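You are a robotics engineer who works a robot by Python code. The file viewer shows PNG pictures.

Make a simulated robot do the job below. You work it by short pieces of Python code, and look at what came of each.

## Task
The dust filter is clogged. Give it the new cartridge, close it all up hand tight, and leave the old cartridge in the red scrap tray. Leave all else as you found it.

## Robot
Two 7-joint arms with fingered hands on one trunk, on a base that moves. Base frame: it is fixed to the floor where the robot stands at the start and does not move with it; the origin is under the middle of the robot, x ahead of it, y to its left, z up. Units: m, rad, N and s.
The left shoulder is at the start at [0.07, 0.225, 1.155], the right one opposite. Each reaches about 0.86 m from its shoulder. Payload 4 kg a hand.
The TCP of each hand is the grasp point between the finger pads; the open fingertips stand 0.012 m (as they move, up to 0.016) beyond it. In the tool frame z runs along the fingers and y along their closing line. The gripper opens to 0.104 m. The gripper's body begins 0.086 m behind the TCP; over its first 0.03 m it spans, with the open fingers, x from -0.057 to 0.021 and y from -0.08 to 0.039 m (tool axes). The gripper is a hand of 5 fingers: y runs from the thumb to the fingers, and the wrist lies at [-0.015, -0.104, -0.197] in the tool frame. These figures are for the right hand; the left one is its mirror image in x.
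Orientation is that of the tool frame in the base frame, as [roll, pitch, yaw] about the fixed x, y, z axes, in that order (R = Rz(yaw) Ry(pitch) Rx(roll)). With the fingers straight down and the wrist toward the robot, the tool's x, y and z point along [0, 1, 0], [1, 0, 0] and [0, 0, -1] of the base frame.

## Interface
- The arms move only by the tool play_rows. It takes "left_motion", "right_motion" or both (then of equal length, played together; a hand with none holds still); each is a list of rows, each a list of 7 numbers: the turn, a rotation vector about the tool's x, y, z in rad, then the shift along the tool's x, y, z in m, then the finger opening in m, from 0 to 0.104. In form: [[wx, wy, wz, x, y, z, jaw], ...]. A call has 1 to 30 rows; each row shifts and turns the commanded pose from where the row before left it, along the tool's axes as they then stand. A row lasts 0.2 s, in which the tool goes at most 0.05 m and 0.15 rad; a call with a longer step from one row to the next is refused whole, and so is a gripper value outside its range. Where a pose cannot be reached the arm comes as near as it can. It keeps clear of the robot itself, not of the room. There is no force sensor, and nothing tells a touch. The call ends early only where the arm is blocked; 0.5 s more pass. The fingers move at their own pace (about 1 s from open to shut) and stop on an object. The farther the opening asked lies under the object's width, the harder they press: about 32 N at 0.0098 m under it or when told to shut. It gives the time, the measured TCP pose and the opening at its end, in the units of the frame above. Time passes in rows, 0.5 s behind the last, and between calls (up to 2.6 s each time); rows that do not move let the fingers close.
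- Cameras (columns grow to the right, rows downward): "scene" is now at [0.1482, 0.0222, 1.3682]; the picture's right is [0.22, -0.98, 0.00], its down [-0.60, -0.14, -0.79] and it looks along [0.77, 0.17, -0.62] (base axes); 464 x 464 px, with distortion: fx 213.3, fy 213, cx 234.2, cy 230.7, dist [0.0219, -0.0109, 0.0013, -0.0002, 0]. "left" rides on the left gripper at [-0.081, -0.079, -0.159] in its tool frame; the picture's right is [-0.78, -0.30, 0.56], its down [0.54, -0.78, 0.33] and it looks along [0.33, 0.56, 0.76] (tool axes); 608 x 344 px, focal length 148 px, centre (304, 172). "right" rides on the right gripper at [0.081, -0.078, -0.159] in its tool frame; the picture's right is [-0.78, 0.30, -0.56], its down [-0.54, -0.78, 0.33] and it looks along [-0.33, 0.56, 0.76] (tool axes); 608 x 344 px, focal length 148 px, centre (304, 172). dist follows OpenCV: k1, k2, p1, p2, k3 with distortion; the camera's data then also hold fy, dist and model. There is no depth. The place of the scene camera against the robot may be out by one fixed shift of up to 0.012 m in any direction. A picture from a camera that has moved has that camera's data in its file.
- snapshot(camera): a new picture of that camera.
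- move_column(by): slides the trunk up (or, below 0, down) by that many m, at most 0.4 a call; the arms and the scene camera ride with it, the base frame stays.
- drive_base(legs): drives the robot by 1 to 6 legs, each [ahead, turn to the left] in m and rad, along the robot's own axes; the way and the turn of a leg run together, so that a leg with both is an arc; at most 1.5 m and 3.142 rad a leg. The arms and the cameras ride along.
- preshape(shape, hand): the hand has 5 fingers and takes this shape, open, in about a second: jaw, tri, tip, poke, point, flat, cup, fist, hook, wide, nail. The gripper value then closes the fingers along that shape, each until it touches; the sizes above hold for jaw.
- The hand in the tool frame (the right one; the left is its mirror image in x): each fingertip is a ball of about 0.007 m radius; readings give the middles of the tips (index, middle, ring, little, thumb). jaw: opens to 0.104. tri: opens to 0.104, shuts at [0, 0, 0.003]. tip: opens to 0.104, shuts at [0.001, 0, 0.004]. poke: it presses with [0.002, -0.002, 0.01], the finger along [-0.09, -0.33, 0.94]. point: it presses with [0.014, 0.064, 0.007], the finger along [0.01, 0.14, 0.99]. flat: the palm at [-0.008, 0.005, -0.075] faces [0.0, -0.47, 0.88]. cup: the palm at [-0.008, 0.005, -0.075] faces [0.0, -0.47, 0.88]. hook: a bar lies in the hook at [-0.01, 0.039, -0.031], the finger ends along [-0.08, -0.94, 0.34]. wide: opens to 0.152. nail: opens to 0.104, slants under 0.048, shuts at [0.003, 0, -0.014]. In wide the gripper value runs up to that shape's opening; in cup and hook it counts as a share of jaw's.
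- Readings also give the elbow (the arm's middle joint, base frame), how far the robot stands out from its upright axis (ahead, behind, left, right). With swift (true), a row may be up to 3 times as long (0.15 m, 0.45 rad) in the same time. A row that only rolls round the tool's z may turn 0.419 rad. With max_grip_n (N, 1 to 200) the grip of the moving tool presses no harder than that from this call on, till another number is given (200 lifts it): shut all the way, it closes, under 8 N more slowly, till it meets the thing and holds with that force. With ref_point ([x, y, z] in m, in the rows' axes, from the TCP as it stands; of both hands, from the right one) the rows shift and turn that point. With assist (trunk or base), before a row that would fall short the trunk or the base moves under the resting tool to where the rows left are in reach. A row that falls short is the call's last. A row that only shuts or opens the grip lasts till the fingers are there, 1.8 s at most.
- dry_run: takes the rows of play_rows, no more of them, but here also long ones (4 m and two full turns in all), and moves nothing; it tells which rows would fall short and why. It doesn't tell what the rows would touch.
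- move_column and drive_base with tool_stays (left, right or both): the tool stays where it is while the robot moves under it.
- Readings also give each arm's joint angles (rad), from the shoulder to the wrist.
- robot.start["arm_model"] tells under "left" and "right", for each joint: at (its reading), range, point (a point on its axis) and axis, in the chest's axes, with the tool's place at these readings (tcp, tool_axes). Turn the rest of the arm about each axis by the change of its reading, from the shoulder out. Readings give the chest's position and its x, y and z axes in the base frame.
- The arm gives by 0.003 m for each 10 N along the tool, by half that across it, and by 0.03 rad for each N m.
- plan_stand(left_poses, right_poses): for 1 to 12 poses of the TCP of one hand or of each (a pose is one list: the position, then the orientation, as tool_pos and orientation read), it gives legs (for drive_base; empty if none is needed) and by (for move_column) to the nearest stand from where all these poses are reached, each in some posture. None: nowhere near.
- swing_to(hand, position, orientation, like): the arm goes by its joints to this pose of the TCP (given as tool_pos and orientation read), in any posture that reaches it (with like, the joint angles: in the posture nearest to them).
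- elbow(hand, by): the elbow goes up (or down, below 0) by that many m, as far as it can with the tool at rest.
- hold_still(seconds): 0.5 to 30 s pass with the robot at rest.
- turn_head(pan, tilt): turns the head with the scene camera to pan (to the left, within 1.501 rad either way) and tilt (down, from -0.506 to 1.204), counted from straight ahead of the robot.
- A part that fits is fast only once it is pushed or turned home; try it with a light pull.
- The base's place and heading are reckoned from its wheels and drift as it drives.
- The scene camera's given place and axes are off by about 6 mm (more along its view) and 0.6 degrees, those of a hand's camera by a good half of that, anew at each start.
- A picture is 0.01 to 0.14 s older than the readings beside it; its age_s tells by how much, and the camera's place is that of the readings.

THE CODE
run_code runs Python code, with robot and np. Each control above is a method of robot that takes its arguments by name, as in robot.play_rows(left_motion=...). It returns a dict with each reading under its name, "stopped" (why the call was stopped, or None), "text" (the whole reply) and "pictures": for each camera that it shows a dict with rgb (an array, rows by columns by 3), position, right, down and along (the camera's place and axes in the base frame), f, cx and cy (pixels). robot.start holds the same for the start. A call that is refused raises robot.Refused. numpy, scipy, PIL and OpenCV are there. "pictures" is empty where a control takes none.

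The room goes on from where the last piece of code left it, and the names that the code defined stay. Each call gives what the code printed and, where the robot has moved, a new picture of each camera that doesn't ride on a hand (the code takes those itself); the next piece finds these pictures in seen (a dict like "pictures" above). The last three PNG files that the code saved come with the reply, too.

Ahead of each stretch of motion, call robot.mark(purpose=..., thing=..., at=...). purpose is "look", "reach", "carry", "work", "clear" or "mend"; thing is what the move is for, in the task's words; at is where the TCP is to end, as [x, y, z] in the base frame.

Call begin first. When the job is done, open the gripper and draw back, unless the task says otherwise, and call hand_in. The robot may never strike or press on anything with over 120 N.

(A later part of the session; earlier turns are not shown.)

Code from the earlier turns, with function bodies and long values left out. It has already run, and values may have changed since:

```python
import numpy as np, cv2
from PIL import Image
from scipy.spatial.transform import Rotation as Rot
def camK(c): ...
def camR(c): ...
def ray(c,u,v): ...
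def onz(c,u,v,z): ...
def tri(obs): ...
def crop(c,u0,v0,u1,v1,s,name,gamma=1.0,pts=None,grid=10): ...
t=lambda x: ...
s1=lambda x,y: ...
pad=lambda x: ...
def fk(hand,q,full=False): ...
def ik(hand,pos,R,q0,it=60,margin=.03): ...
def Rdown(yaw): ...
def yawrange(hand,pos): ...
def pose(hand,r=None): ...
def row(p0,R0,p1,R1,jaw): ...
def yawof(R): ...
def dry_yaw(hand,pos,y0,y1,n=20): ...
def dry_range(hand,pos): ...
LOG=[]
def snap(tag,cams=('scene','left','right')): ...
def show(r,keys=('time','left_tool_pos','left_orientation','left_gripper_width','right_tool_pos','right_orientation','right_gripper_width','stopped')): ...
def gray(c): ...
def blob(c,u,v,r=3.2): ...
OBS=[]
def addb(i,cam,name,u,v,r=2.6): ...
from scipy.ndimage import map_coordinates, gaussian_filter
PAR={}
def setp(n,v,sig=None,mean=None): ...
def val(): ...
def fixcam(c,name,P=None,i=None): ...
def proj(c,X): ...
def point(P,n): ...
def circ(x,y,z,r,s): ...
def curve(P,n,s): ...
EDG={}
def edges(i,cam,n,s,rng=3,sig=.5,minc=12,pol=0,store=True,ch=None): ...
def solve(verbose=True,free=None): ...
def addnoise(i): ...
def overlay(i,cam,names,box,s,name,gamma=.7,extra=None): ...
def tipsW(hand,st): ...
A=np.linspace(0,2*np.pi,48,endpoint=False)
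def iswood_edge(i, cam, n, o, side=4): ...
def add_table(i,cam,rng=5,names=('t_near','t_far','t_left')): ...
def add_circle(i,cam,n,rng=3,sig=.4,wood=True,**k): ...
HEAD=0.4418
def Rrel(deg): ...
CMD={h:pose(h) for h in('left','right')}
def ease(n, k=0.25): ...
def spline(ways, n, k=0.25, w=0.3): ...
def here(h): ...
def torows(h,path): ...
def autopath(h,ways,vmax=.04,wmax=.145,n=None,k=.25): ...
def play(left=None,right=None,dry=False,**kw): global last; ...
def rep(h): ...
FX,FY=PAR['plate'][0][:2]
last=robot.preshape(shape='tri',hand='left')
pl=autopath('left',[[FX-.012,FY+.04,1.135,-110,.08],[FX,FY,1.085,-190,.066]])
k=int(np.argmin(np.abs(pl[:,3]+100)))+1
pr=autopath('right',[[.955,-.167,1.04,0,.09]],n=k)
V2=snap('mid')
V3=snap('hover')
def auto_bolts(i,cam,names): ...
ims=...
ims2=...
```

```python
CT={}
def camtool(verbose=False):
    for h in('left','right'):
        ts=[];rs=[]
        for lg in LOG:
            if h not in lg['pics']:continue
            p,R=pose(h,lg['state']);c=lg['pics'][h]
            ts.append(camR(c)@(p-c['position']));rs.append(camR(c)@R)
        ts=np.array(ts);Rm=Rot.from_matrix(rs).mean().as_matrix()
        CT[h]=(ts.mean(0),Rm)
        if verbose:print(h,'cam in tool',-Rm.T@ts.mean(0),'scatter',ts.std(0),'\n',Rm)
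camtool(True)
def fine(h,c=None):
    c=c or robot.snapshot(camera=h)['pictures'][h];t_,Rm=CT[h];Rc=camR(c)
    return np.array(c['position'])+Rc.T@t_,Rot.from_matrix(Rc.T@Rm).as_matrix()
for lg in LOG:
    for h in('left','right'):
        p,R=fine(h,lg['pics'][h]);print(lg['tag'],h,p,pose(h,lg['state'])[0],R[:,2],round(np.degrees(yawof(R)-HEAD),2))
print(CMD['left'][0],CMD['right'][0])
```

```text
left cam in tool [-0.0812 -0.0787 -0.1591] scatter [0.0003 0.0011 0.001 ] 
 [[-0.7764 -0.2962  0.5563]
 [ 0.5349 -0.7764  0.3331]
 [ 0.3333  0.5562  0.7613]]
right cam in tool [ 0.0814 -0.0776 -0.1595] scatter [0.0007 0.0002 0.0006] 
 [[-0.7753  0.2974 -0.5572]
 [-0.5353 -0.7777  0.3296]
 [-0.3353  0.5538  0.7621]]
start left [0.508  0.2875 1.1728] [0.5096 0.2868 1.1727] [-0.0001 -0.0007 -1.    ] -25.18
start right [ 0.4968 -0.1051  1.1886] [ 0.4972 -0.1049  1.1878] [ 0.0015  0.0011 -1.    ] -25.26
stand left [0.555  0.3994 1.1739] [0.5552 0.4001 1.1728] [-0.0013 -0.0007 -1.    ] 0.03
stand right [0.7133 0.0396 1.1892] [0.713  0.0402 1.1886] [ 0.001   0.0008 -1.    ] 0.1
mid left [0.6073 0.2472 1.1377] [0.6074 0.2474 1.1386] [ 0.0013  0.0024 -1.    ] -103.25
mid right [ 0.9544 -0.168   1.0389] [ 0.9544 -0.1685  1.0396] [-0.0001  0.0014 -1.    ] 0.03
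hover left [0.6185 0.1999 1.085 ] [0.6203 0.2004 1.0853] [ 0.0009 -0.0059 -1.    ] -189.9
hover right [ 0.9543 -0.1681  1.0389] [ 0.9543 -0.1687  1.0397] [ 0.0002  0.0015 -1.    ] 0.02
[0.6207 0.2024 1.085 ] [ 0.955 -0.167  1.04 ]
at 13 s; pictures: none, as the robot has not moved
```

```python
FX,FY=0.6224,0.2051
def both(h):
    p1,R1=pose(h);p2,R2=fine(h);R=Rot.from_matrix([R1,R2]).mean().as_matrix();p=(p1+p2)/2
    e=Rot.from_matrix(R@CMD[h][1].T).as_rotvec()
    print('   avg',h,p,'err mm',np.round((p-CMD[h][0])*1e3,1),'rot mrad',np.round(e*1e3,0),'tips',[last[h+'_fingertips'][k] for k in(0,1,4)]);return p,R
p=autopath('left',[[FX+.0007,FY+.0012,1.06,-190,.064],[FX+.0007,FY+.0012,1.0375,-190,.062]],vmax=.014)
p=np.vstack([p,p[-1],[*p[-1][:4],.03]])
play(p)
both('left')
V=snap('grip',('scene','left'))
def look(V,name='a.png',lbox=(270,150,420,280),sbox=(195,205,280,330),g=.55):
    a=crop(V['left'],*lbox,7,None,gamma=g);b=crop(V['scene'],*sbox,7,None,gamma=g)
    H=max(a.shape[0],b.shape[0]);pd=lambda x:np.pad(x,((0,H-x.shape[0]),(0,0),(0,0)))
    Image.fromarray(np.hstack([pd(a),pd(b)])).save(name)
look(V)
```

```text
t=15.3 left pos [0.6239 0.2063 1.0364] yaw -190.0 err mm [ 0.8  0.  -1.1] rot mrad [-3. -0.  1.] w 0.0312 elbow [0.4426, 0.3327, 1.2644]
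   avg left [0.6243 0.2058 1.0367] err mm [ 1.2 -0.5 -0.8] rot mrad [-4. -1.  1.] tips [[-0.009, 0.0239, 0.0051], [0.0089, 0.0236, 0.0042], [0.0001, -0.0245, 0.0027]]
at 15 s; pictures: scene, a.png
```

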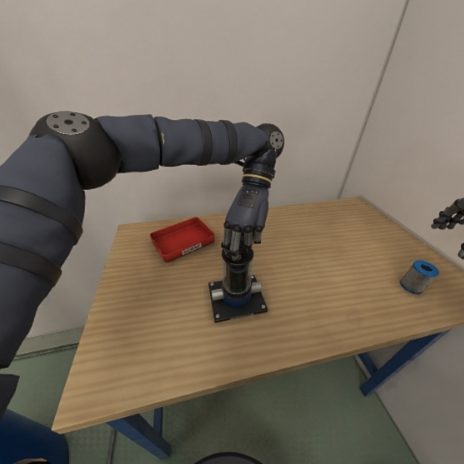

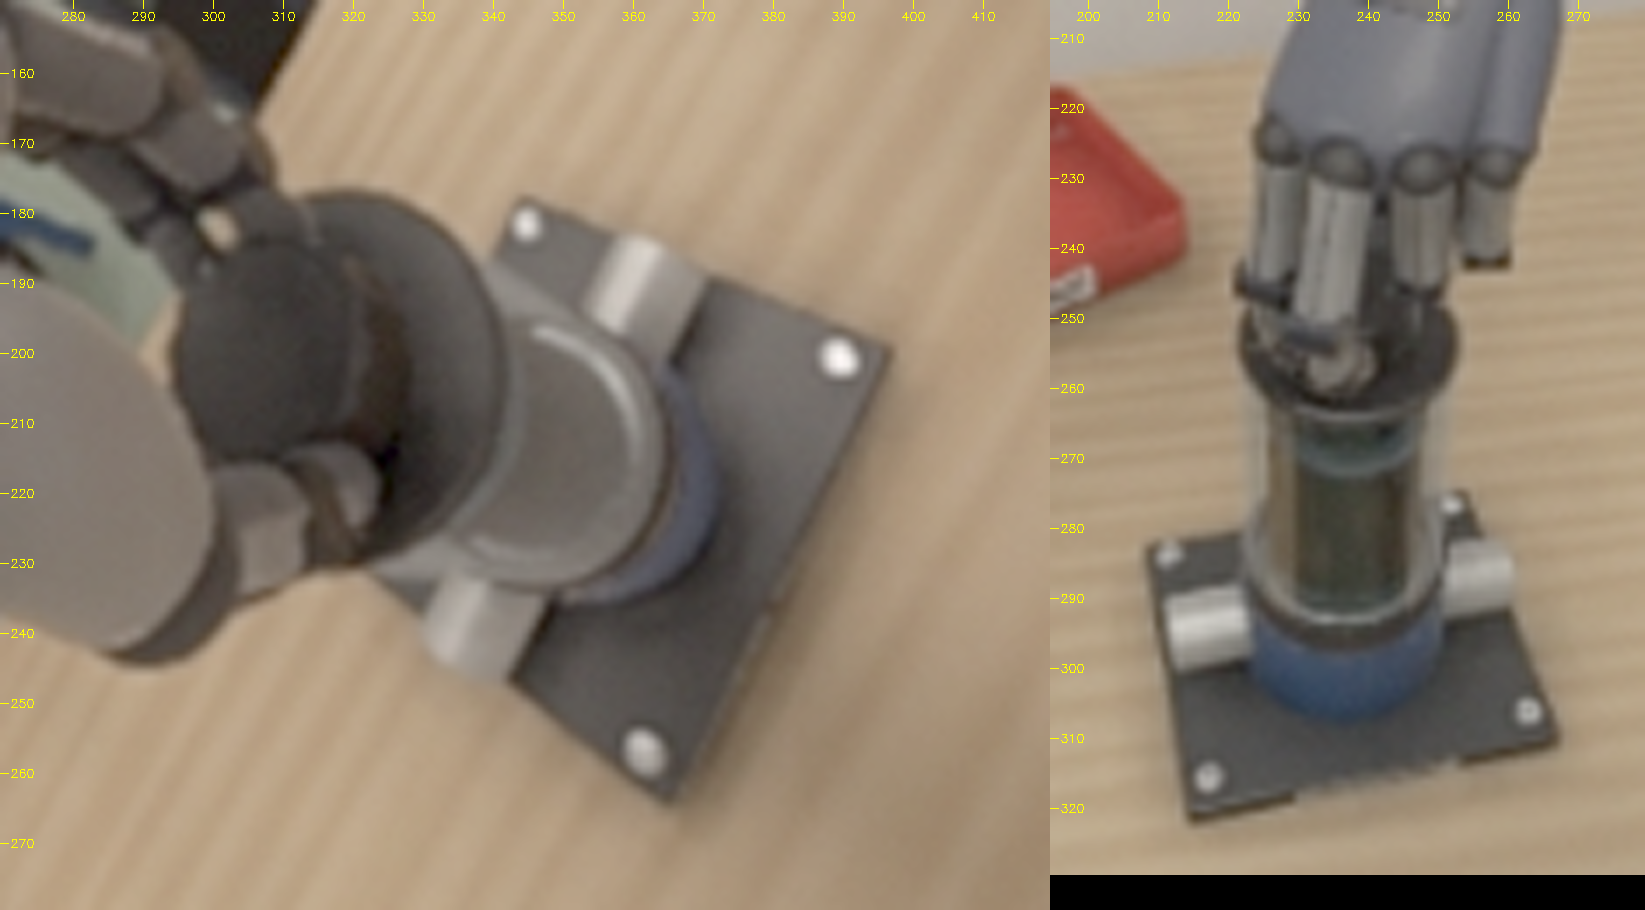

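```python
i=len(LOG)-1;addnoise(i)
auto_bolts(i,'left',['nl','fl','fr']);add_table(i,'left',rng=3)
add_circle(i,'left','lid',rng=2,pol=1)
solve(False)
PAR['knob'][0][:]=[1.041,.021]
overlay(i,'left',['lid','knob'],(280,160,350,245),12,'a.png',gamma=.45,extra=tipsW('left',last))
overlay(i,'scene',['lid','knob'],(212,225,266,280),16,'b.png',gamma=.45,extra=tipsW('left',last))
print(last['text'])
robot.snapshot(camera='scene');
```

```text
4 left nl [0.1 0.7]
4 left fl [0.5 1. ]
4 left fr [0.  0.5]
cam_scene [ 0.0033 -0.0136  0.0008  0.0023  0.0089 -0.004 ] +- [0.0016 0.002  0.0016 0.0013 0.002  0.0017]
cam_left [ 0.0003  0.0074 -0.0014 -0.0027 -0.0011  0.0045] +- [0.0014 0.0013 0.0017 0.0012 0.0008 0.0016]
cam_right [ 0.0008 -0.004   0.0046  0.      0.0002 -0.0003] +- [0.0017 0.0015 0.0019 0.0013 0.0011 0.0017]
base0 [-0.0007 -0.0026  0.0005] +- [0.0012 0.0007 0.001 ]
plate [ 0.6229  0.2048  0.8631 -0.6927  0.0603  0.0504] +- [0.0004 0.0004 0.0026 0.0028 0.0002 0.0002]
lid [1.021  0.0369] +- [0.0023 0.0002]
knob [1.058 0.02 ] +- [0.05 0.05]
table [ 0.2075  0.3017  0.8489 -0.6932  0.9848  0.623 ] +- [0.0014 0.0009 0.0026 0.002  0.1873 0.0022]
cart [ 0.9678 -0.174   0.9291  0.0282] +- [0.0013 0.0013 0.0025 0.0002]
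time: 15.3
left_tool_pos: [0.6239, 0.2063, 1.0364]
left_orientation: [3.141, -0.003, -1.303]
left_gripper_width: 0.0312
left_shape: tri
left_fingertips: [[-0.009, 0.0239, 0.0051], [0.0089, 0.0236, 0.0042], [0.0248, -0.007, -0.0615], [0.0356, -0.0077, -0.0669], [0.0001, -0.0245, 0.0027]]
left_joint angles: [1.943, 0.211, -1.958, 1.187, 2.454, -1.93, -2.389]
left_elbow: [0.4426, 0.3327, 1.2644]
right_tool_pos: [0.9545, -0.1685, 1.0396]
right_orientation: [3.14, -0.001, 2.013]
right_gripper_width: 0.0902
right_shape: jaw
right_fingertips: [[0.0054, 0.0529, 0.0043], [-0.0108, 0.0523, 0.0037], [-0.0267, 0.0527, 0.0001], [-0.0428, 0.053, -0.0175], [-0.0002, -0.0534, 0.0025]]
right_joint angles: [1.525, 1.089, -1.25, 1.497, -1.862, 1.251, -2.738]
right_elbow: [0.6552, -0.433, 1.1532]
left joints allow a turn about the tool's z of: [0.698, -2.269]
trunk travel left (down, up): [-0.65, 0.29]
robot x, y, heading: [0.2233, -0.0796, 0.435]
stands out: [0.702, 0.27, 0.355, 0.577]
chest position: [0.2193, -0.0765, 1.1542]
chest axes: [[0.9041, 0.4273, -0.0003], [-0.4273, 0.9041, 0.0001], [0.0003, 0.0001, 1.0]]
head pan, tilt: [0.222, 0.663]
at 15 s; pictures: a.png, b.png
```

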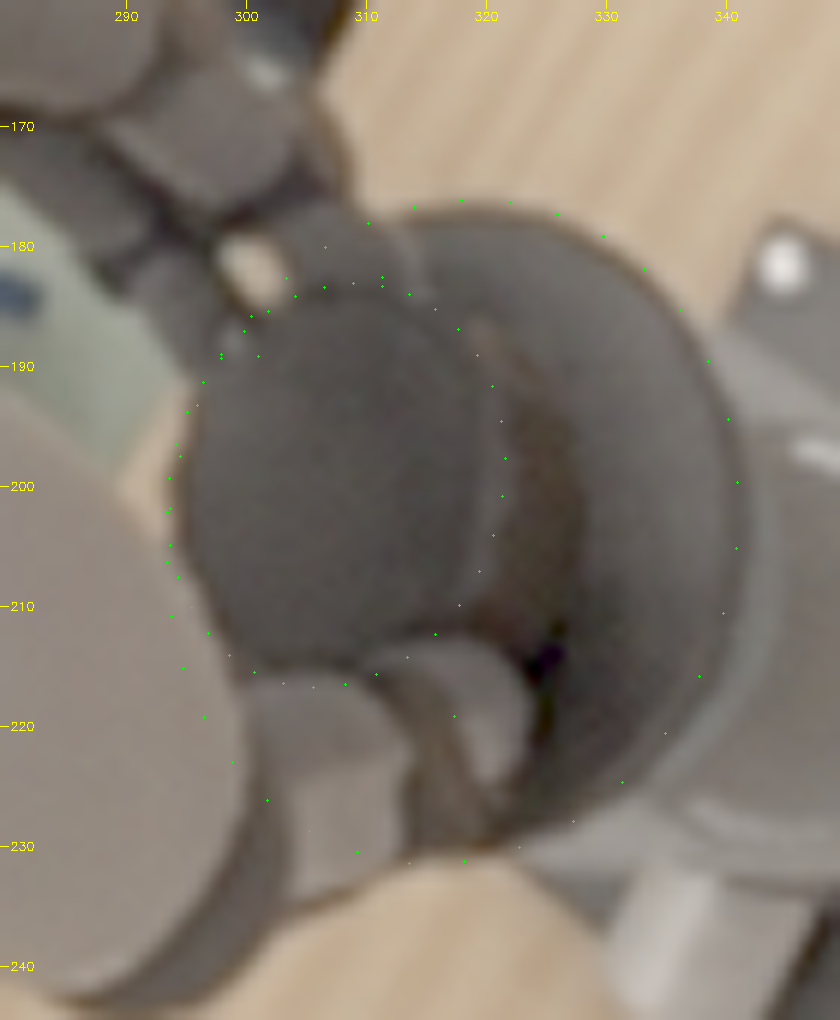

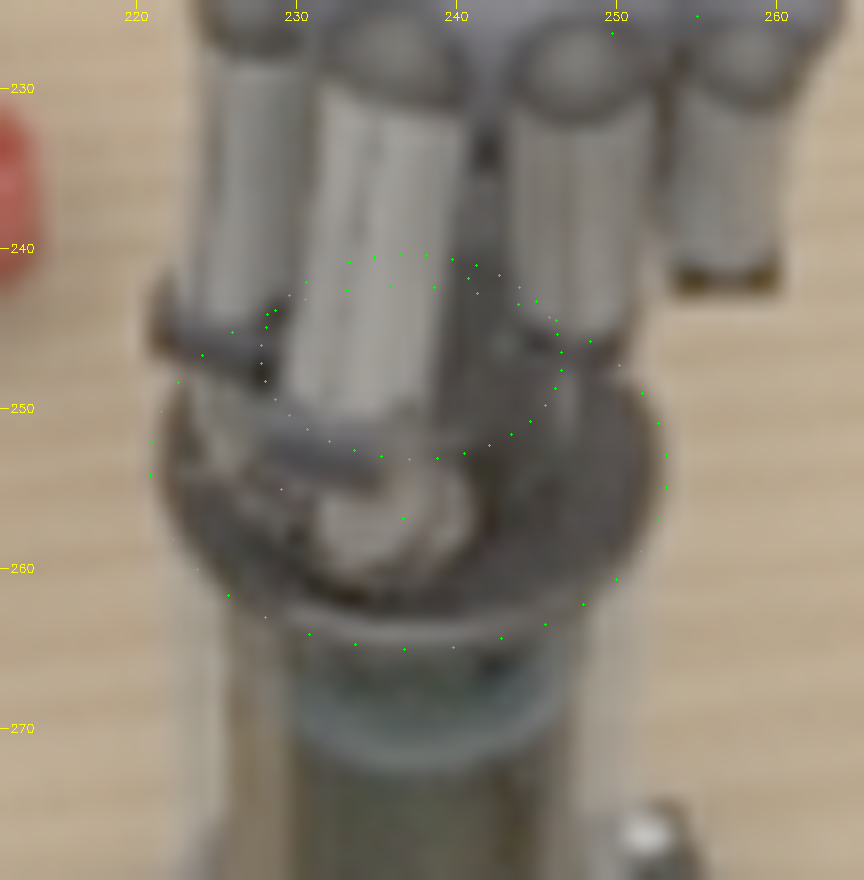

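```python
FX,FY=0.6227,0.2050
robot.mark(purpose='work',thing='filter bowl (unscrew)',at=[FX,FY,1.04])
x,y,z,yw,j=here('left')
p=np.vstack([[x,y,z,yw,.015],autopath('left',[[FX,FY+.0005,z+.0003,-145,.015]],wmax=.12)]);p[:,4]=.015
play(p)
both('left')
V=snap('turn1',('scene','left'));look(V)
```

```text
t=17.5 left pos [0.6255 0.2047 1.038 ] yaw -145.0 err mm [ 2.8 -0.8  0.2] rot mrad [ 5.  1. -3.] w 0.0258 elbow [0.3984, 0.3912, 1.254]
   avg left [0.625  0.2041 1.0383] err mm [ 2.3 -1.4  0.5] rot mrad [ 4.  1. -2.] tips [[-0.0084, 0.0221, 0.0042], [0.0095, 0.0209, 0.004], [-0.004, -0.0251, 0.0031]]
at 17 s; pictures: scene, a.png
```

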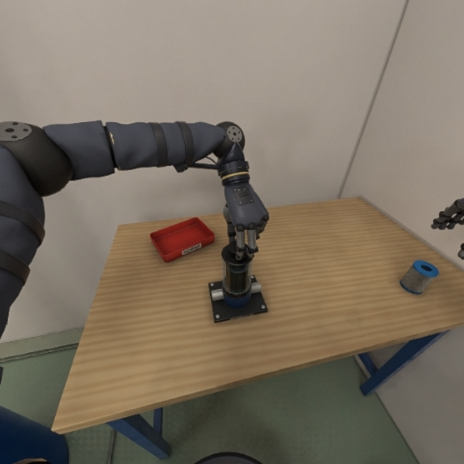

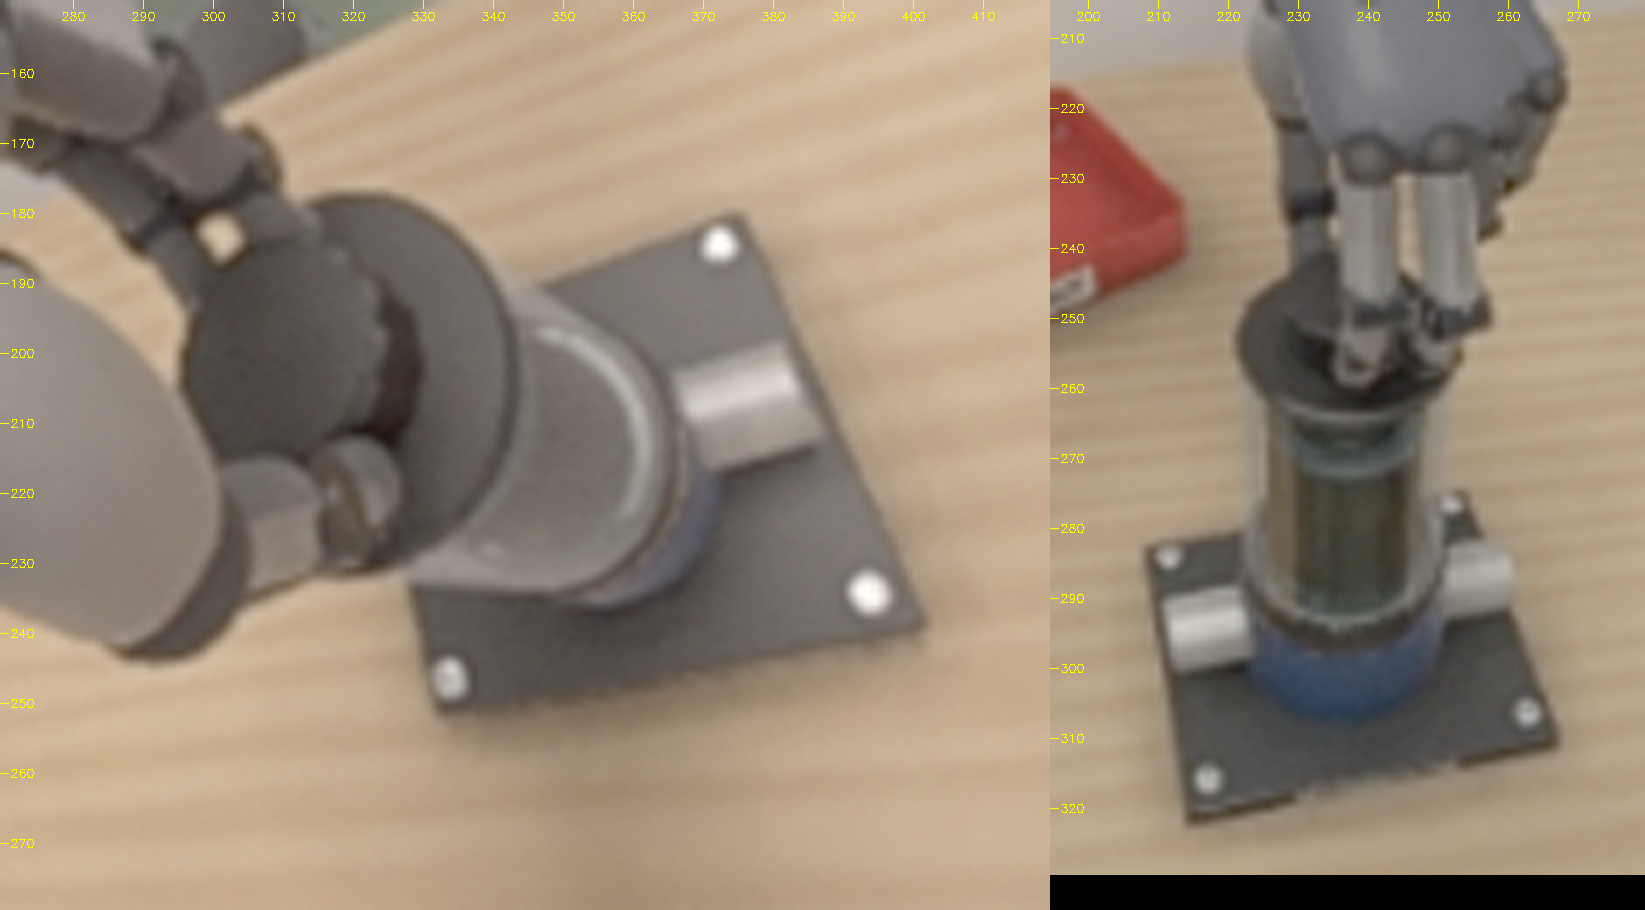

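```python
def stroke(h,yaw1,dz=0.,jaw=None,rate=.2,xy=None,start=None):
    x,y,z,y0,j=start if start is not None else here(h);j=j if jaw is None else jaw
    tot=np.radians(yaw1-y0);sg=np.sign(tot);tot=abs(tot)
    ramp=[r for r in(.07,.14,.26) if r<rate]
    n=max(0,int(np.ceil((tot-2*sum(ramp))/rate)))
    inc=ramp+[rate]*n+ramp[::-1]
    if abs(dz)>1e-9 and rate>.149:
        m=len(inc);k=max(1,m//7)
        for q in range(k,0,-1): inc.insert(q*m//(k+1),.145)
    inc=np.array(inc);inc*=tot/inc.sum()
    slow=inc<=.1495;cum=np.cumsum(inc)/tot
    f=np.zeros(len(inc));cur=0
    for k in range(len(inc)):
        if slow[k]:
            nx=[q for q in range(k+1,len(inc)) if slow[q]]
            cur=(cum[k]+cum[nx[0]-1])/2 if nx else 1
        f[k]=cur
    x1,y1=(x,y) if xy is None else xy
    return np.c_[x+(x1-x)*f,y+(y1-y)*f,z+dz*f,y0+sg*np.degrees(cum*tot),np.full(len(inc),j)]
p=stroke('left',105,dz=.002,xy=(FX,FY));print(len(p))
play(p)
both('left')
V=snap('turn1b',('scene','left'));look(V)
print(last['left_joint angles'])
```

```text
27
t=23.3 left pos [0.6235 0.2053 1.0403] yaw 105.0 err mm [0.8 0.3 0.5] rot mrad [ 7. -1. -4.] w 0.0266 elbow [0.4332, 0.2723, 1.3413]
   avg left [0.6226 0.2051 1.0398] err mm [-0.1  0.1  0. ] rot mrad [ 7. -0. -4.] tips [[-0.0076, 0.0232, 0.0042], [0.0097, 0.0211, 0.0045], [-0.0012, -0.0246, 0.0034]]
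[2.204, 0.049, -2.182, 1.47, 2.161, -1.817, 2.906]
at 23 s; pictures: scene, a.png
```

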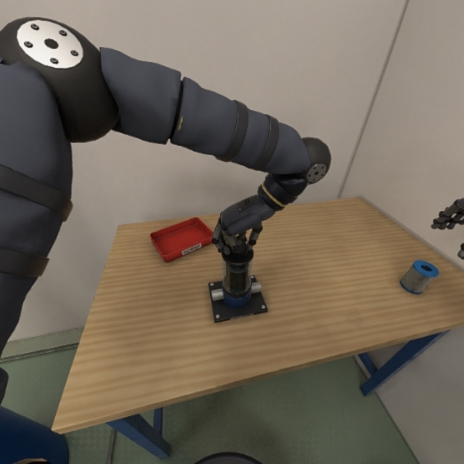

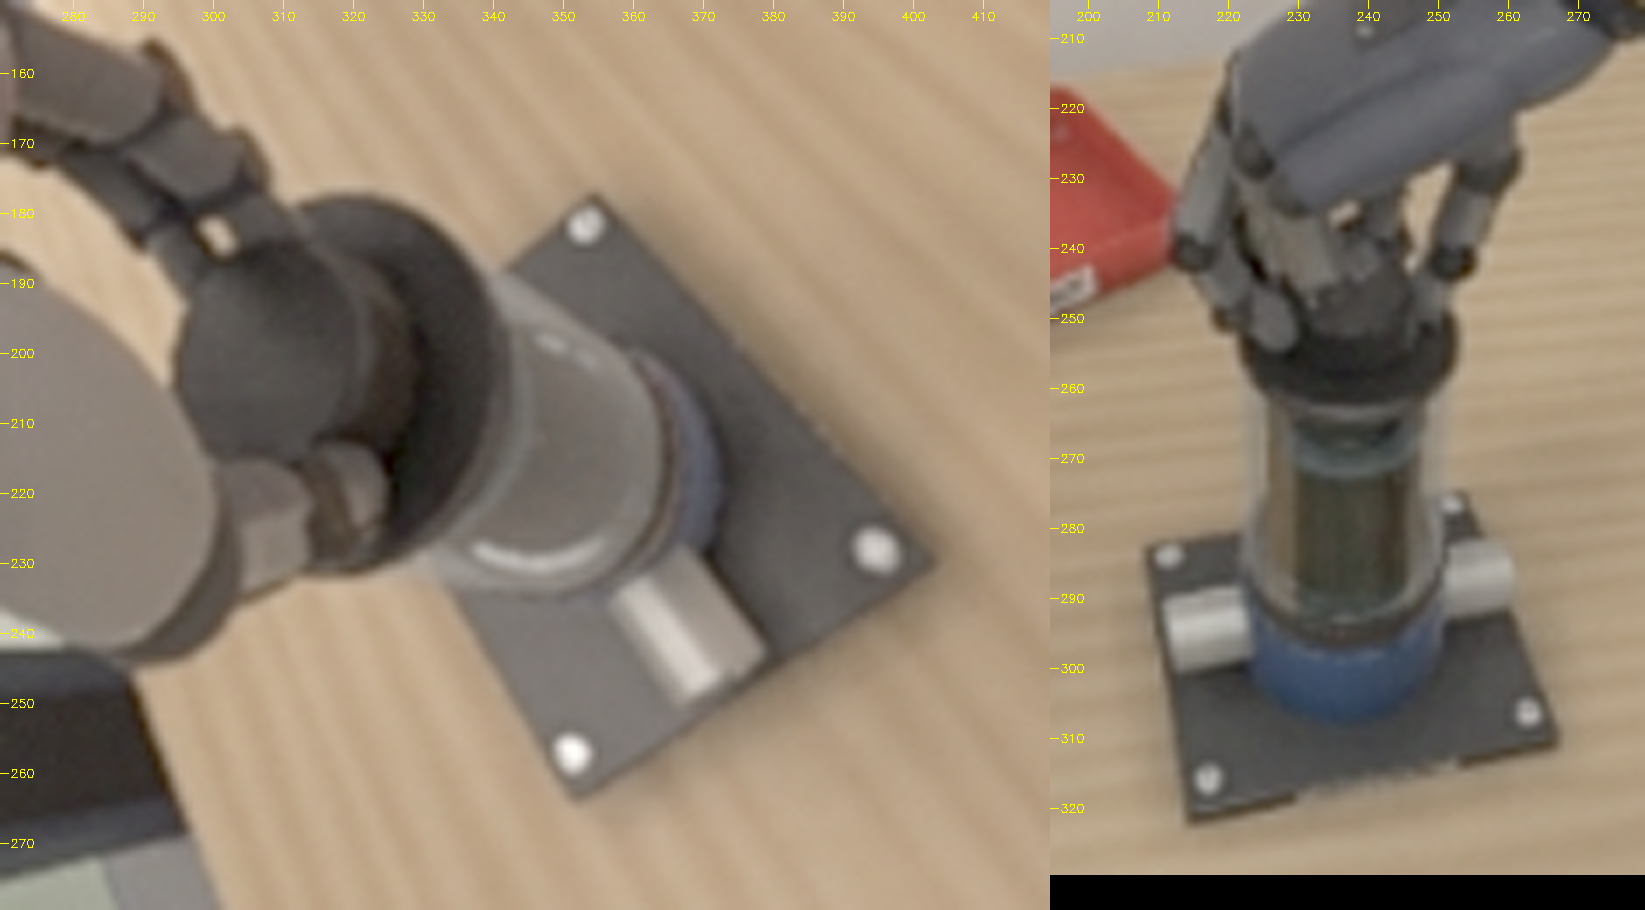

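```python
import matplotlib; matplotlib.use('Agg'); import matplotlib.pyplot as plt
def anchor_scene(i):
    # scene camera of log i, its residual shift taken out with the two near bolts
    c=fixcam(LOG[i]['pics']['scene'],'scene');d=[]
    for n in('nl','nr'):
        u,v=proj(c,point(val(),n))[0];uu,vv=blob(c,u,v,2.6);d.append([uu-u,vv-v])
    d=np.mean(d,0);c['cx']+=d[0];c['cy']+=d[1];return c
def profile(i,r=.036,zs=np.arange(.86,1.06,.0005),half=.35):
    c=anchor_scene(i);a0=np.arctan2(c['position'][1]-FY,c['position'][0]-FX);im=c['rgb'].astype(np.float32);out=[]
    for a in np.linspace(a0-half,a0+half,9):
        uv=proj(c,np.c_[FX+r*np.cos(a)+0*zs,FY+r*np.sin(a)+0*zs,zs])
        out.append([map_coordinates(im[...,k],[uv[:,1],uv[:,0]],order=3) for k in range(3)])
    return zs,np.mean(out,0)
def plotprof(idx,name='a.png',**k):
    fig,ax=plt.subplots(2,1,figsize=(15,9))
    for i in idx:
        zs,p=profile(i,**k);ax[0].plot(zs,p.mean(0),label=f"{i} {LOG[i]['tag']}");ax[1].plot(zs,p[2]-p[0])
    ax[0].legend()
    for a in ax:a.grid(True,'both');a.set_xticks(np.arange(.86,1.06,.01))
    plt.tight_layout();plt.savefig(name);plt.close()
plotprof([1,4,5,6])
ims=[crop(LOG[i]['pics']['scene'],215,255,260,315,11,None,gamma=.5) for i in(4,6)]
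Image.fromarray(np.hstack(ims)).save('b.png')
robot.snapshot(camera='scene');
```

```text
Traceback (most recent call last):
  File "code21", line 2, in <module>
    import matplotlib; matplotlib.use('Agg'); import matplotlib.pyplot as plt
    ^^^^^^^^^^^^^^^^^
ModuleNotFoundError: No module named 'matplotlib'
at 23 s; pictures: none, as the robot has not moved
```

```python
def anchor_scene(i):
    c=fixcam(LOG[i]['pics']['scene'],'scene');d=[]
    for n in('nl','nr'):
        u,v=proj(c,point(val(),n))[0];uu,vv=blob(c,u,v,2.6);d.append([uu-u,vv-v])
    d=np.mean(d,0);c['cx']+=d[0];c['cy']+=d[1];return c
def profile(i,r=.036,zs=np.arange(.86,1.06,.00025),half=.35):
    c=anchor_scene(i);a0=np.arctan2(c['position'][1]-FY,c['position'][0]-FX);im=c['rgb'].astype(np.float32);out=[]
    uv=np.vstack([proj(c,np.c_[FX+r*np.cos(a)+0*zs,FY+r*np.sin(a)+0*zs,zs]) for a in np.linspace(a0-half,a0+half,9)])
    out=np.array([map_coordinates(im[...,k],[uv[:,1],uv[:,0]],order=3) for k in range(3)]).reshape(3,9,-1)
    return zs,out.mean(1)
COL=[(0,0,0),(220,0,0),(0,150,0),(0,0,255),(200,120,0),(160,0,200),(0,170,170)]
def plotprof(idx,name='a.png',**k):
    im=np.full((800,1600,3),255,np.uint8)
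    for z in np.arange(.86,1.06,.01):
        x=int((z-.86)*8000);cv2.line(im,(x,0),(x,800),(215,215,215));cv2.putText(im,'%.2f'%z,(x+2,790),0,.45,(0,0,0))
    for n,i in enumerate(idx):
        zs,p=profile(i,**k)
        cv2.polylines(im,[np.c_[(zs-.86)*8000,480-p.mean(0)*4].astype(np.int32)],False,COL[n%7],1,cv2.LINE_AA)
        cv2.polylines(im,[np.c_[(zs-.86)*8000,690-(p[2]-p[0])*3].astype(np.int32)],False,COL[n%7],1,cv2.LINE_AA)
        cv2.putText(im,f"{i} {LOG[i]['tag']}",(10,20+20*n),0,.6,COL[n%7])
    Image.fromarray(im).save(name)
plotprof([1,4,5,6])
ims=[crop(LOG[i]['pics']['scene'],215,255,260,315,14,None,gamma=.5) for i in(4,6)]
Image.fromarray(np.hstack(ims)).save('b.png')
robot.snapshot(camera='scene');
```

```text
at 23 s; pictures: a.png, b.png
```

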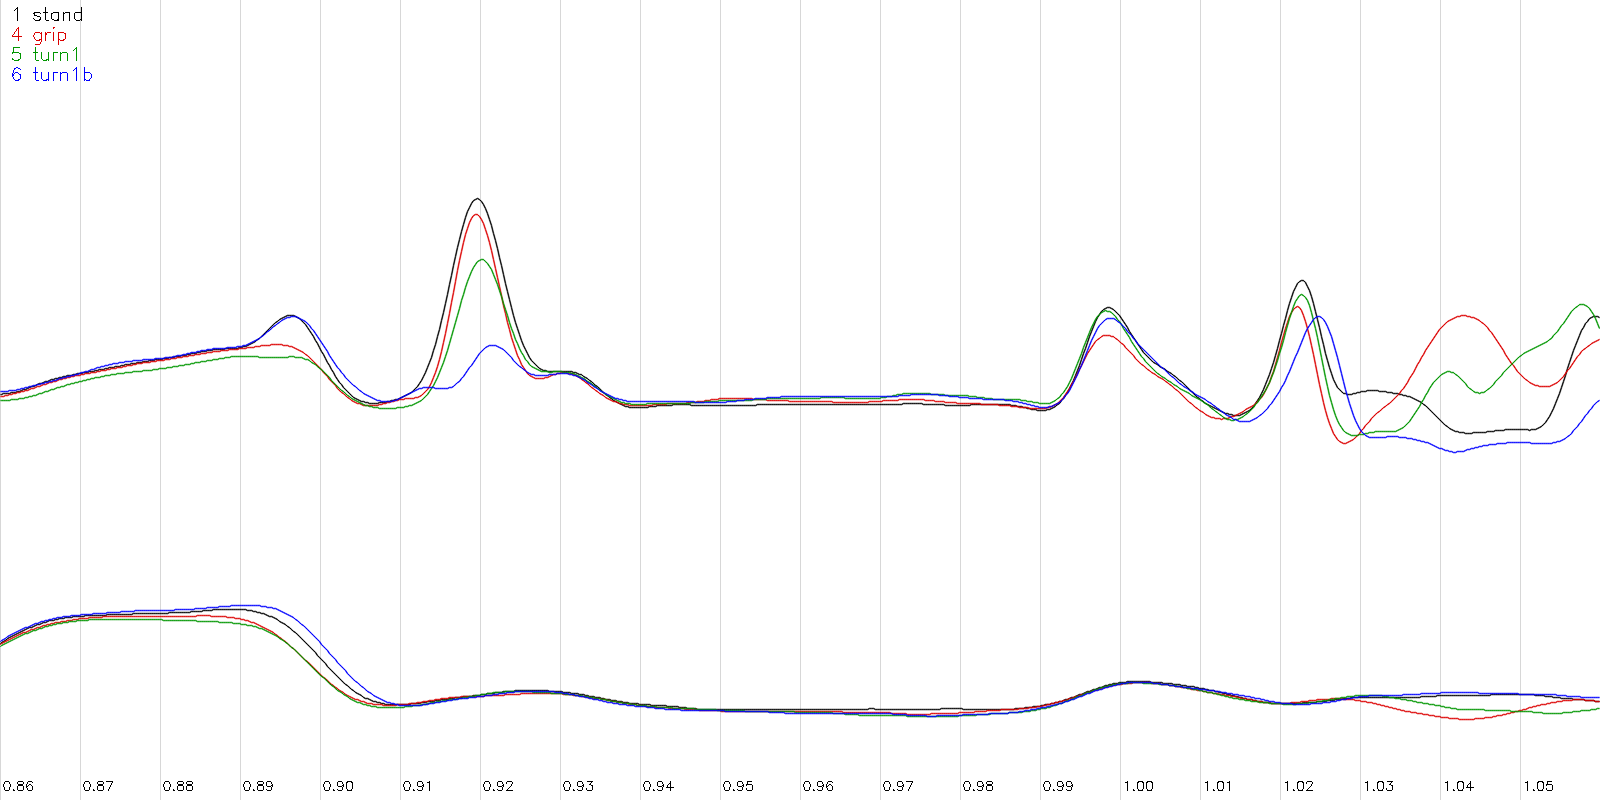

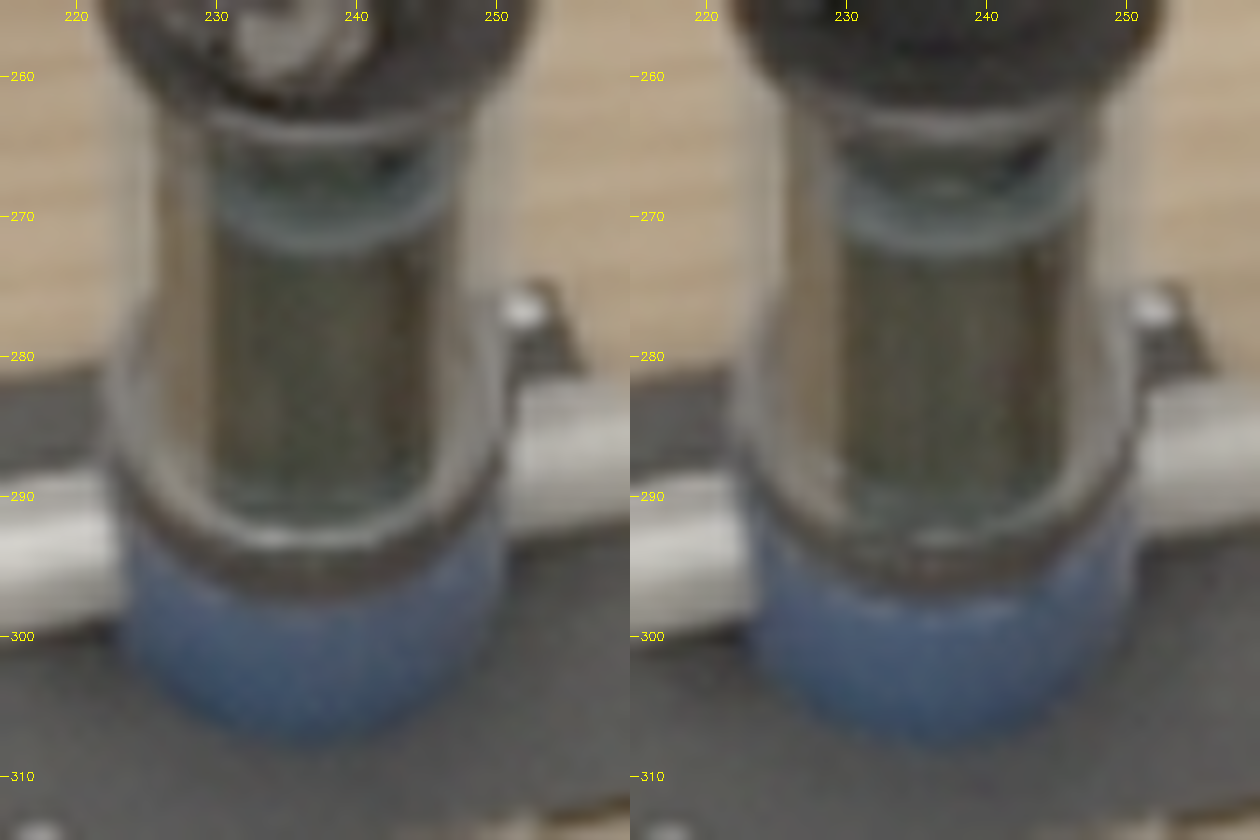

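```python
x,y,z,yw,j=here('left')
play([[x,y,z+.0015,yw,j],[x,y,z+.003,yw,j]])
both('left')
V=snap('pull1',('scene','left'))
plotprof([4,6,7])
```

```text
t=23.9 left pos [0.6232 0.2049 1.0406] yaw 105.0 err mm [ 0.5 -0.1 -2.2] rot mrad [ 4. -1. -3.] w 0.0255 elbow [0.432, 0.2707, 1.3418]
   avg left [0.6228 0.2051 1.0405] err mm [ 0.1  0.1 -2.3] rot mrad [ 2. -1. -3.] tips [[-0.0096, 0.0227, 0.0039], [0.0094, 0.0228, 0.0037], [0.0005, -0.0254, 0.0019]]
at 24 s; pictures: scene, a.png
```

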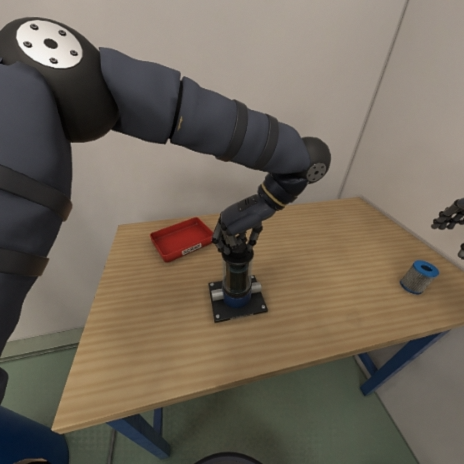

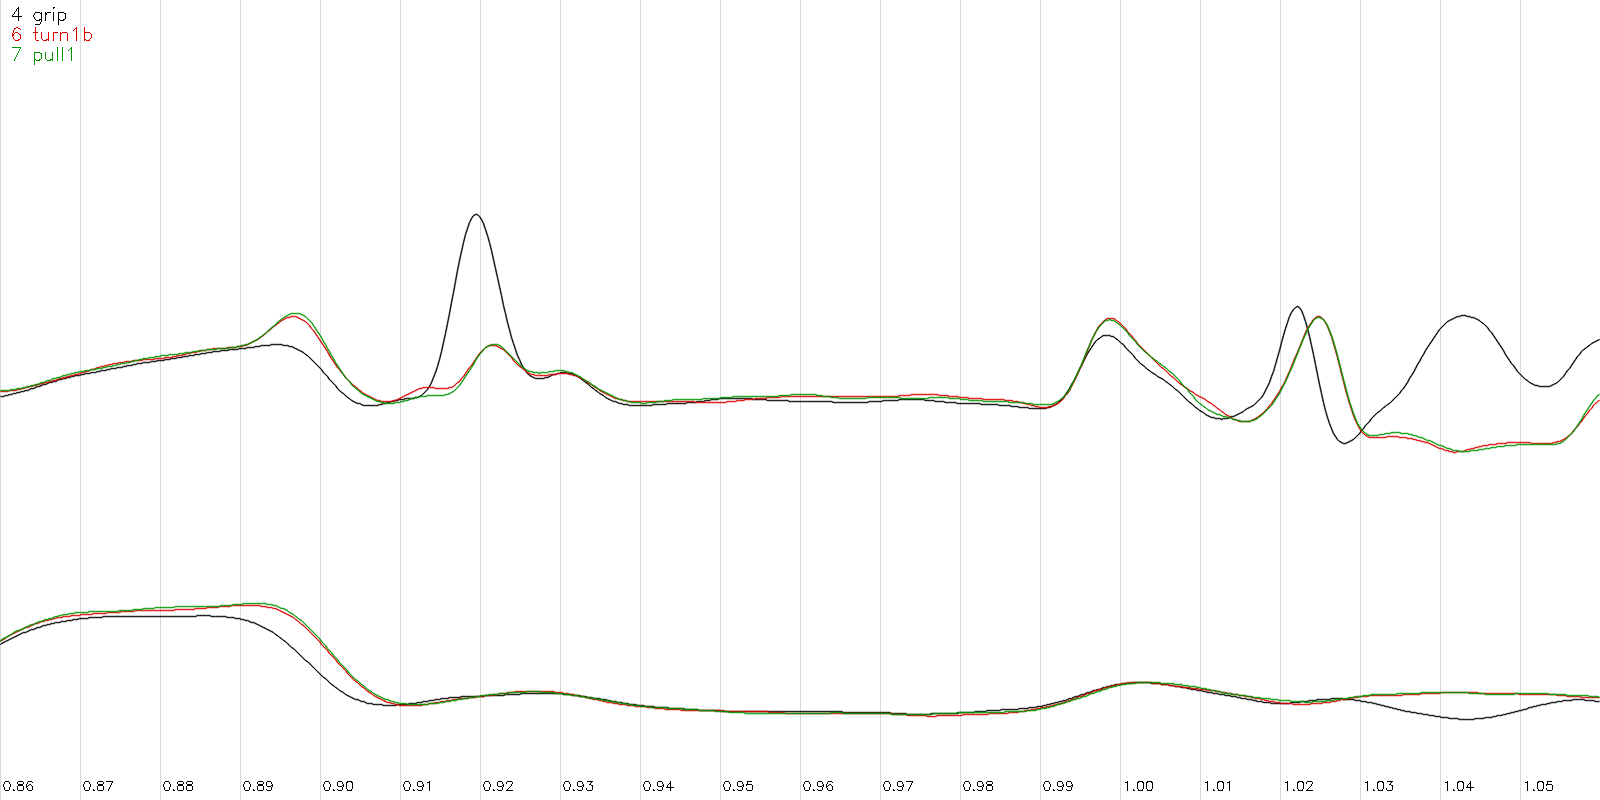

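```python
def regrip_path(h,yaw1,zgrip,opn,shut,lift=0.,rate=.36,xy=None):
    x,y,z,yw,j=here(h)
    p=stroke(h,yaw1,0,opn,rate=rate)
    p[:2,2]=z+lift*np.array([.5,1]);p[2:,2]=z+lift
    p[-2,2]=(p[-3,2]+zgrip)/2;p[-1,2]=zgrip
    if xy is not None: p[-2:,:2]=xy
    return np.vstack([[x,y,z,yw,opn],p,[*p[-1][:4],shut]])
p=regrip_path('left',-190,1.0395,.062,.015);print(len(p))
play(p);both('left')
V=snap('grip2',('scene','left'))
p=stroke('left',105,dz=.0048,rate=.22);print(len(p))
play(p);both('left')
V=snap('turn2',('scene','left'));look(V,'b.png')
plotprof([4,6,8,9])
```

```text
20
t=30.3 left pos [0.6241 0.2051 1.038 ] yaw -190.0 err mm [ 1.4  0.1 -1.5] rot mrad [-3. -0. -4.] w 0.0306 elbow [0.4431, 0.3452, 1.2352]
   avg left [0.6235 0.2045 1.0379] err mm [ 0.8 -0.5 -1.6] rot mrad [-2. -0. -4.] tips [[-0.009, 0.023, 0.0042], [0.0093, 0.0227, 0.003], [0.0005, -0.0254, 0.0019]]
29
t=36.4 left pos [0.6244 0.2061 1.0413] yaw 105.0 err mm [ 1.7  1.1 -3. ] rot mrad [2. 4. 2.] w 0.0282 elbow [0.4355, 0.2688, 1.3461]
   avg left [0.6242 0.2049 1.0412] err mm [ 1.5 -0.1 -3.1] rot mrad [2. 4. 1.] tips [[-0.0068, 0.023, 0.0034], [0.0102, 0.0234, 0.0042], [0.0005, -0.0254, 0.0019]]
at 36 s; pictures: scene, b.png, a.png
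```

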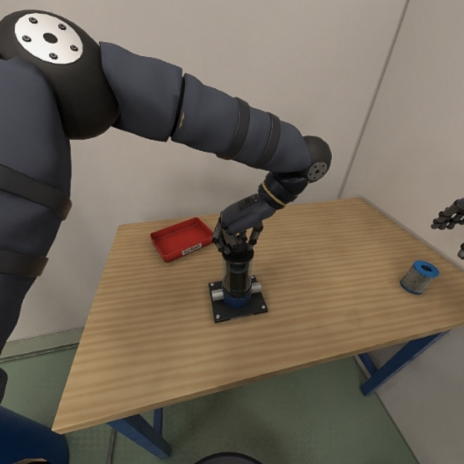

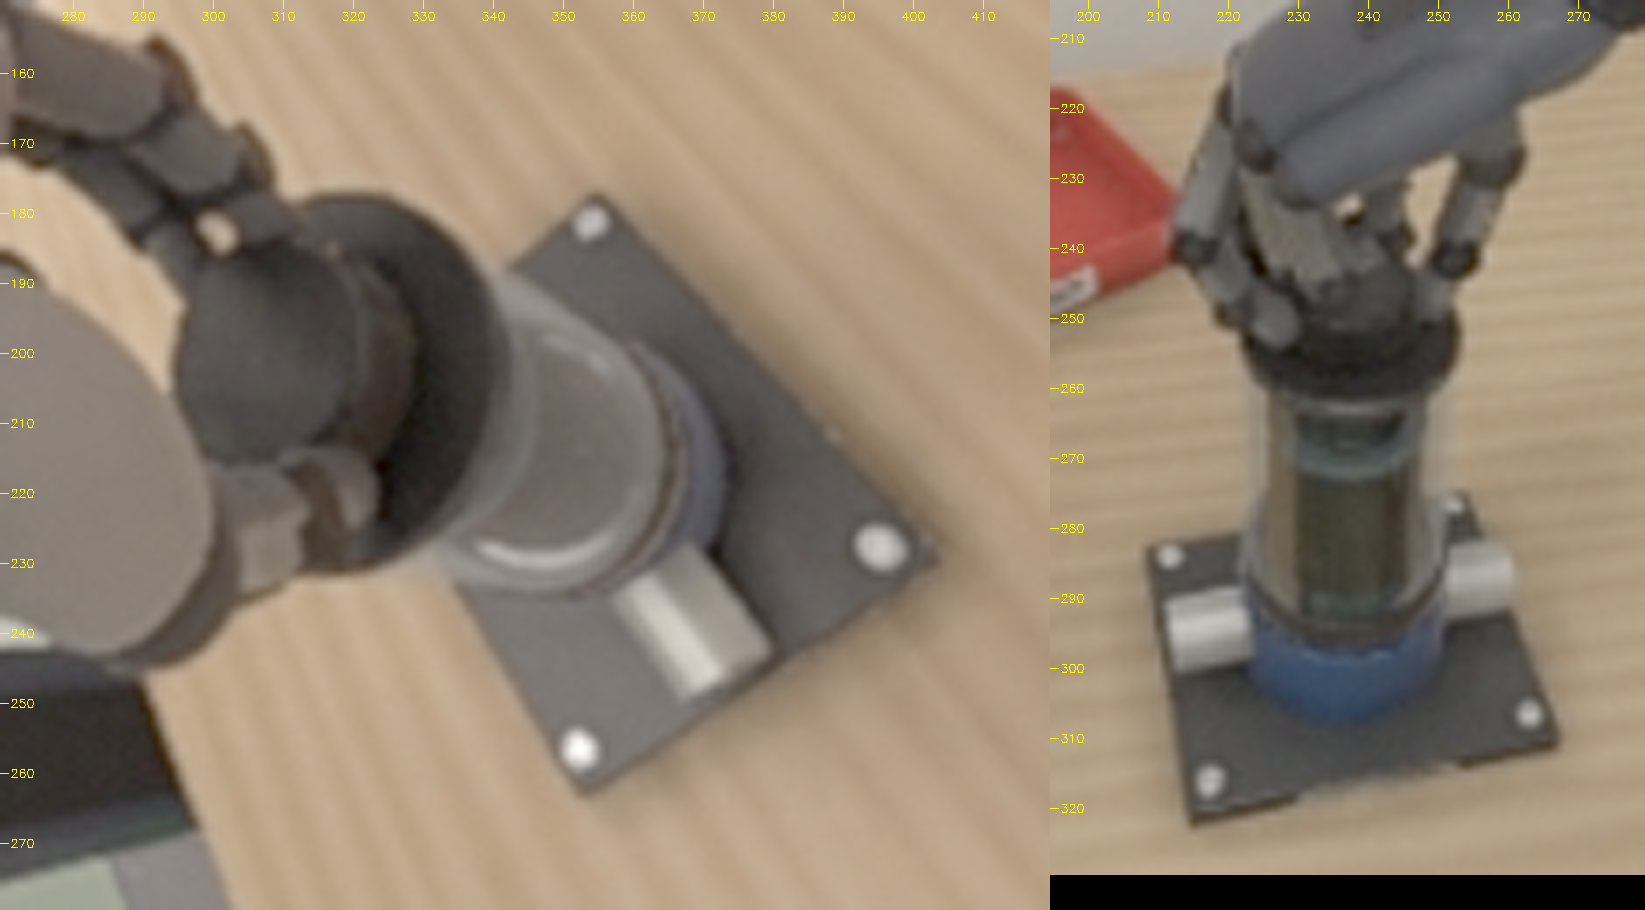

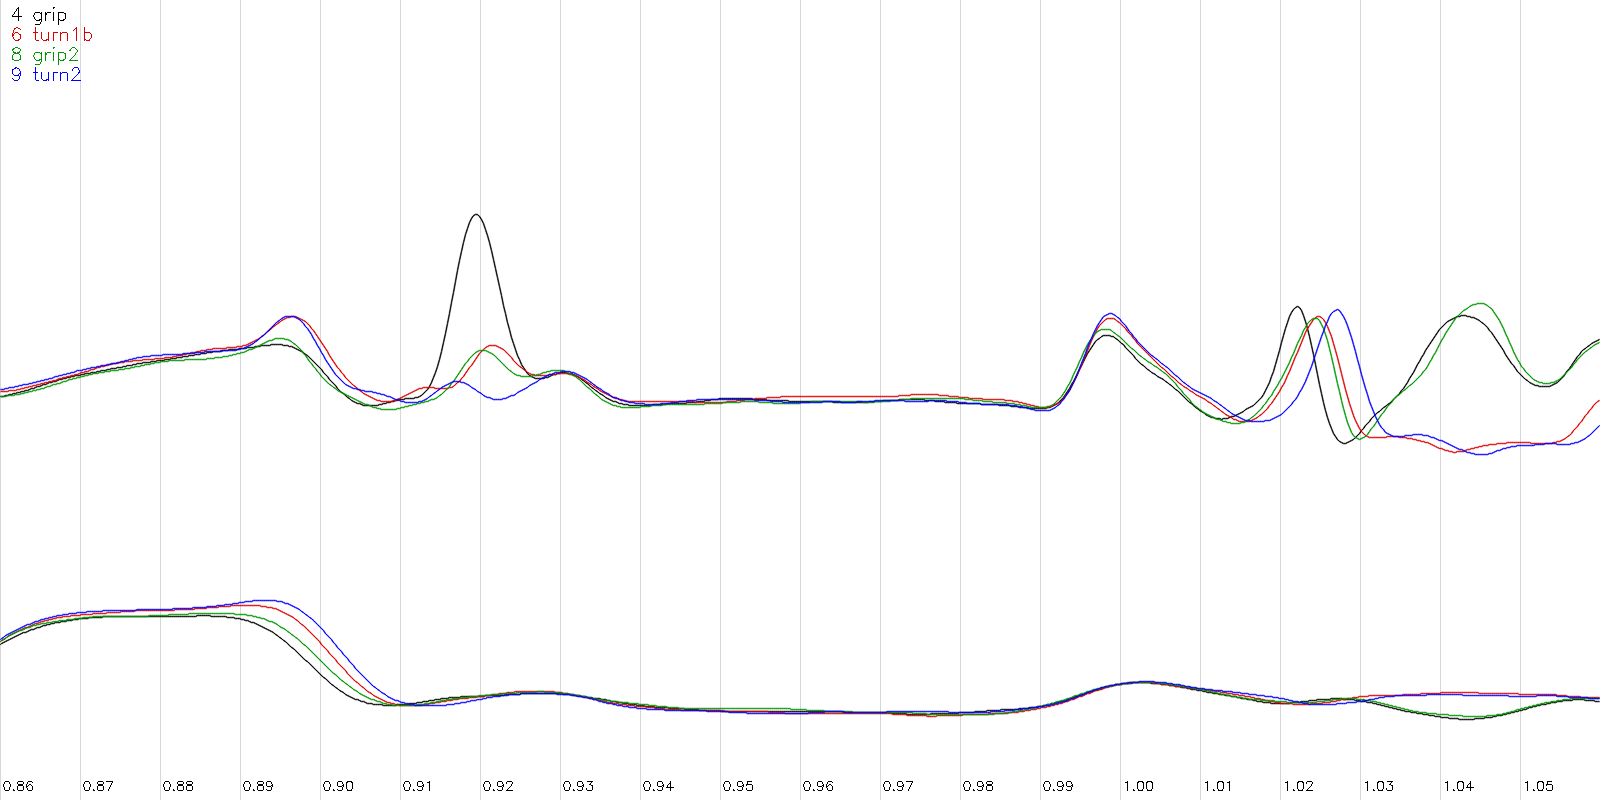

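```python
def lidz(i):
    zs,p=profile(i,zs=np.arange(1.015,1.045,.0001));g=p.mean(0);j=g.argmax();return zs[j]
p=regrip_path('left',-190,1.0425,.062,.015)
play(p);both('left')
V=snap('grip3',('scene','left'))
p=stroke('left',105,dz=.0045,rate=.22)
play(p);both('left')
V=snap('turn3',('scene','left'));look(V,'b.png')
plotprof([4,6,9,11])
```

```text
t=42.8 left pos [0.6241 0.2061 1.0414] yaw -190.0 err mm [ 1.4  1.1 -1.1] rot mrad [-5. -1.  6.] w 0.0301 elbow [0.4439, 0.3433, 1.2385]
   avg left [0.6234 0.2053 1.0416] err mm [ 0.7  0.3 -0.9] rot mrad [-4. -2.  6.] tips [[-0.009, 0.0229, 0.0038], [0.0102, 0.0222, 0.0043], [0.0, -0.0258, 0.0028]]
t=49.0 left pos [0.6231 0.2039 1.0464] yaw 105.0 err mm [ 0.4 -1.1 -0.6] rot mrad [-3. -4. -2.] w 0.0268 elbow [0.4295, 0.2784, 1.3405]
   avg left [0.6231 0.204  1.0467] err mm [ 0.4 -1.  -0.3] rot mrad [-3. -3. -1.] tips [[-0.009, 0.0229, 0.0038], [0.009, 0.0222, 0.0037], [0.0, -0.0258, 0.0028]]
at 49 s; pictures: scene, b.png, a.png
```

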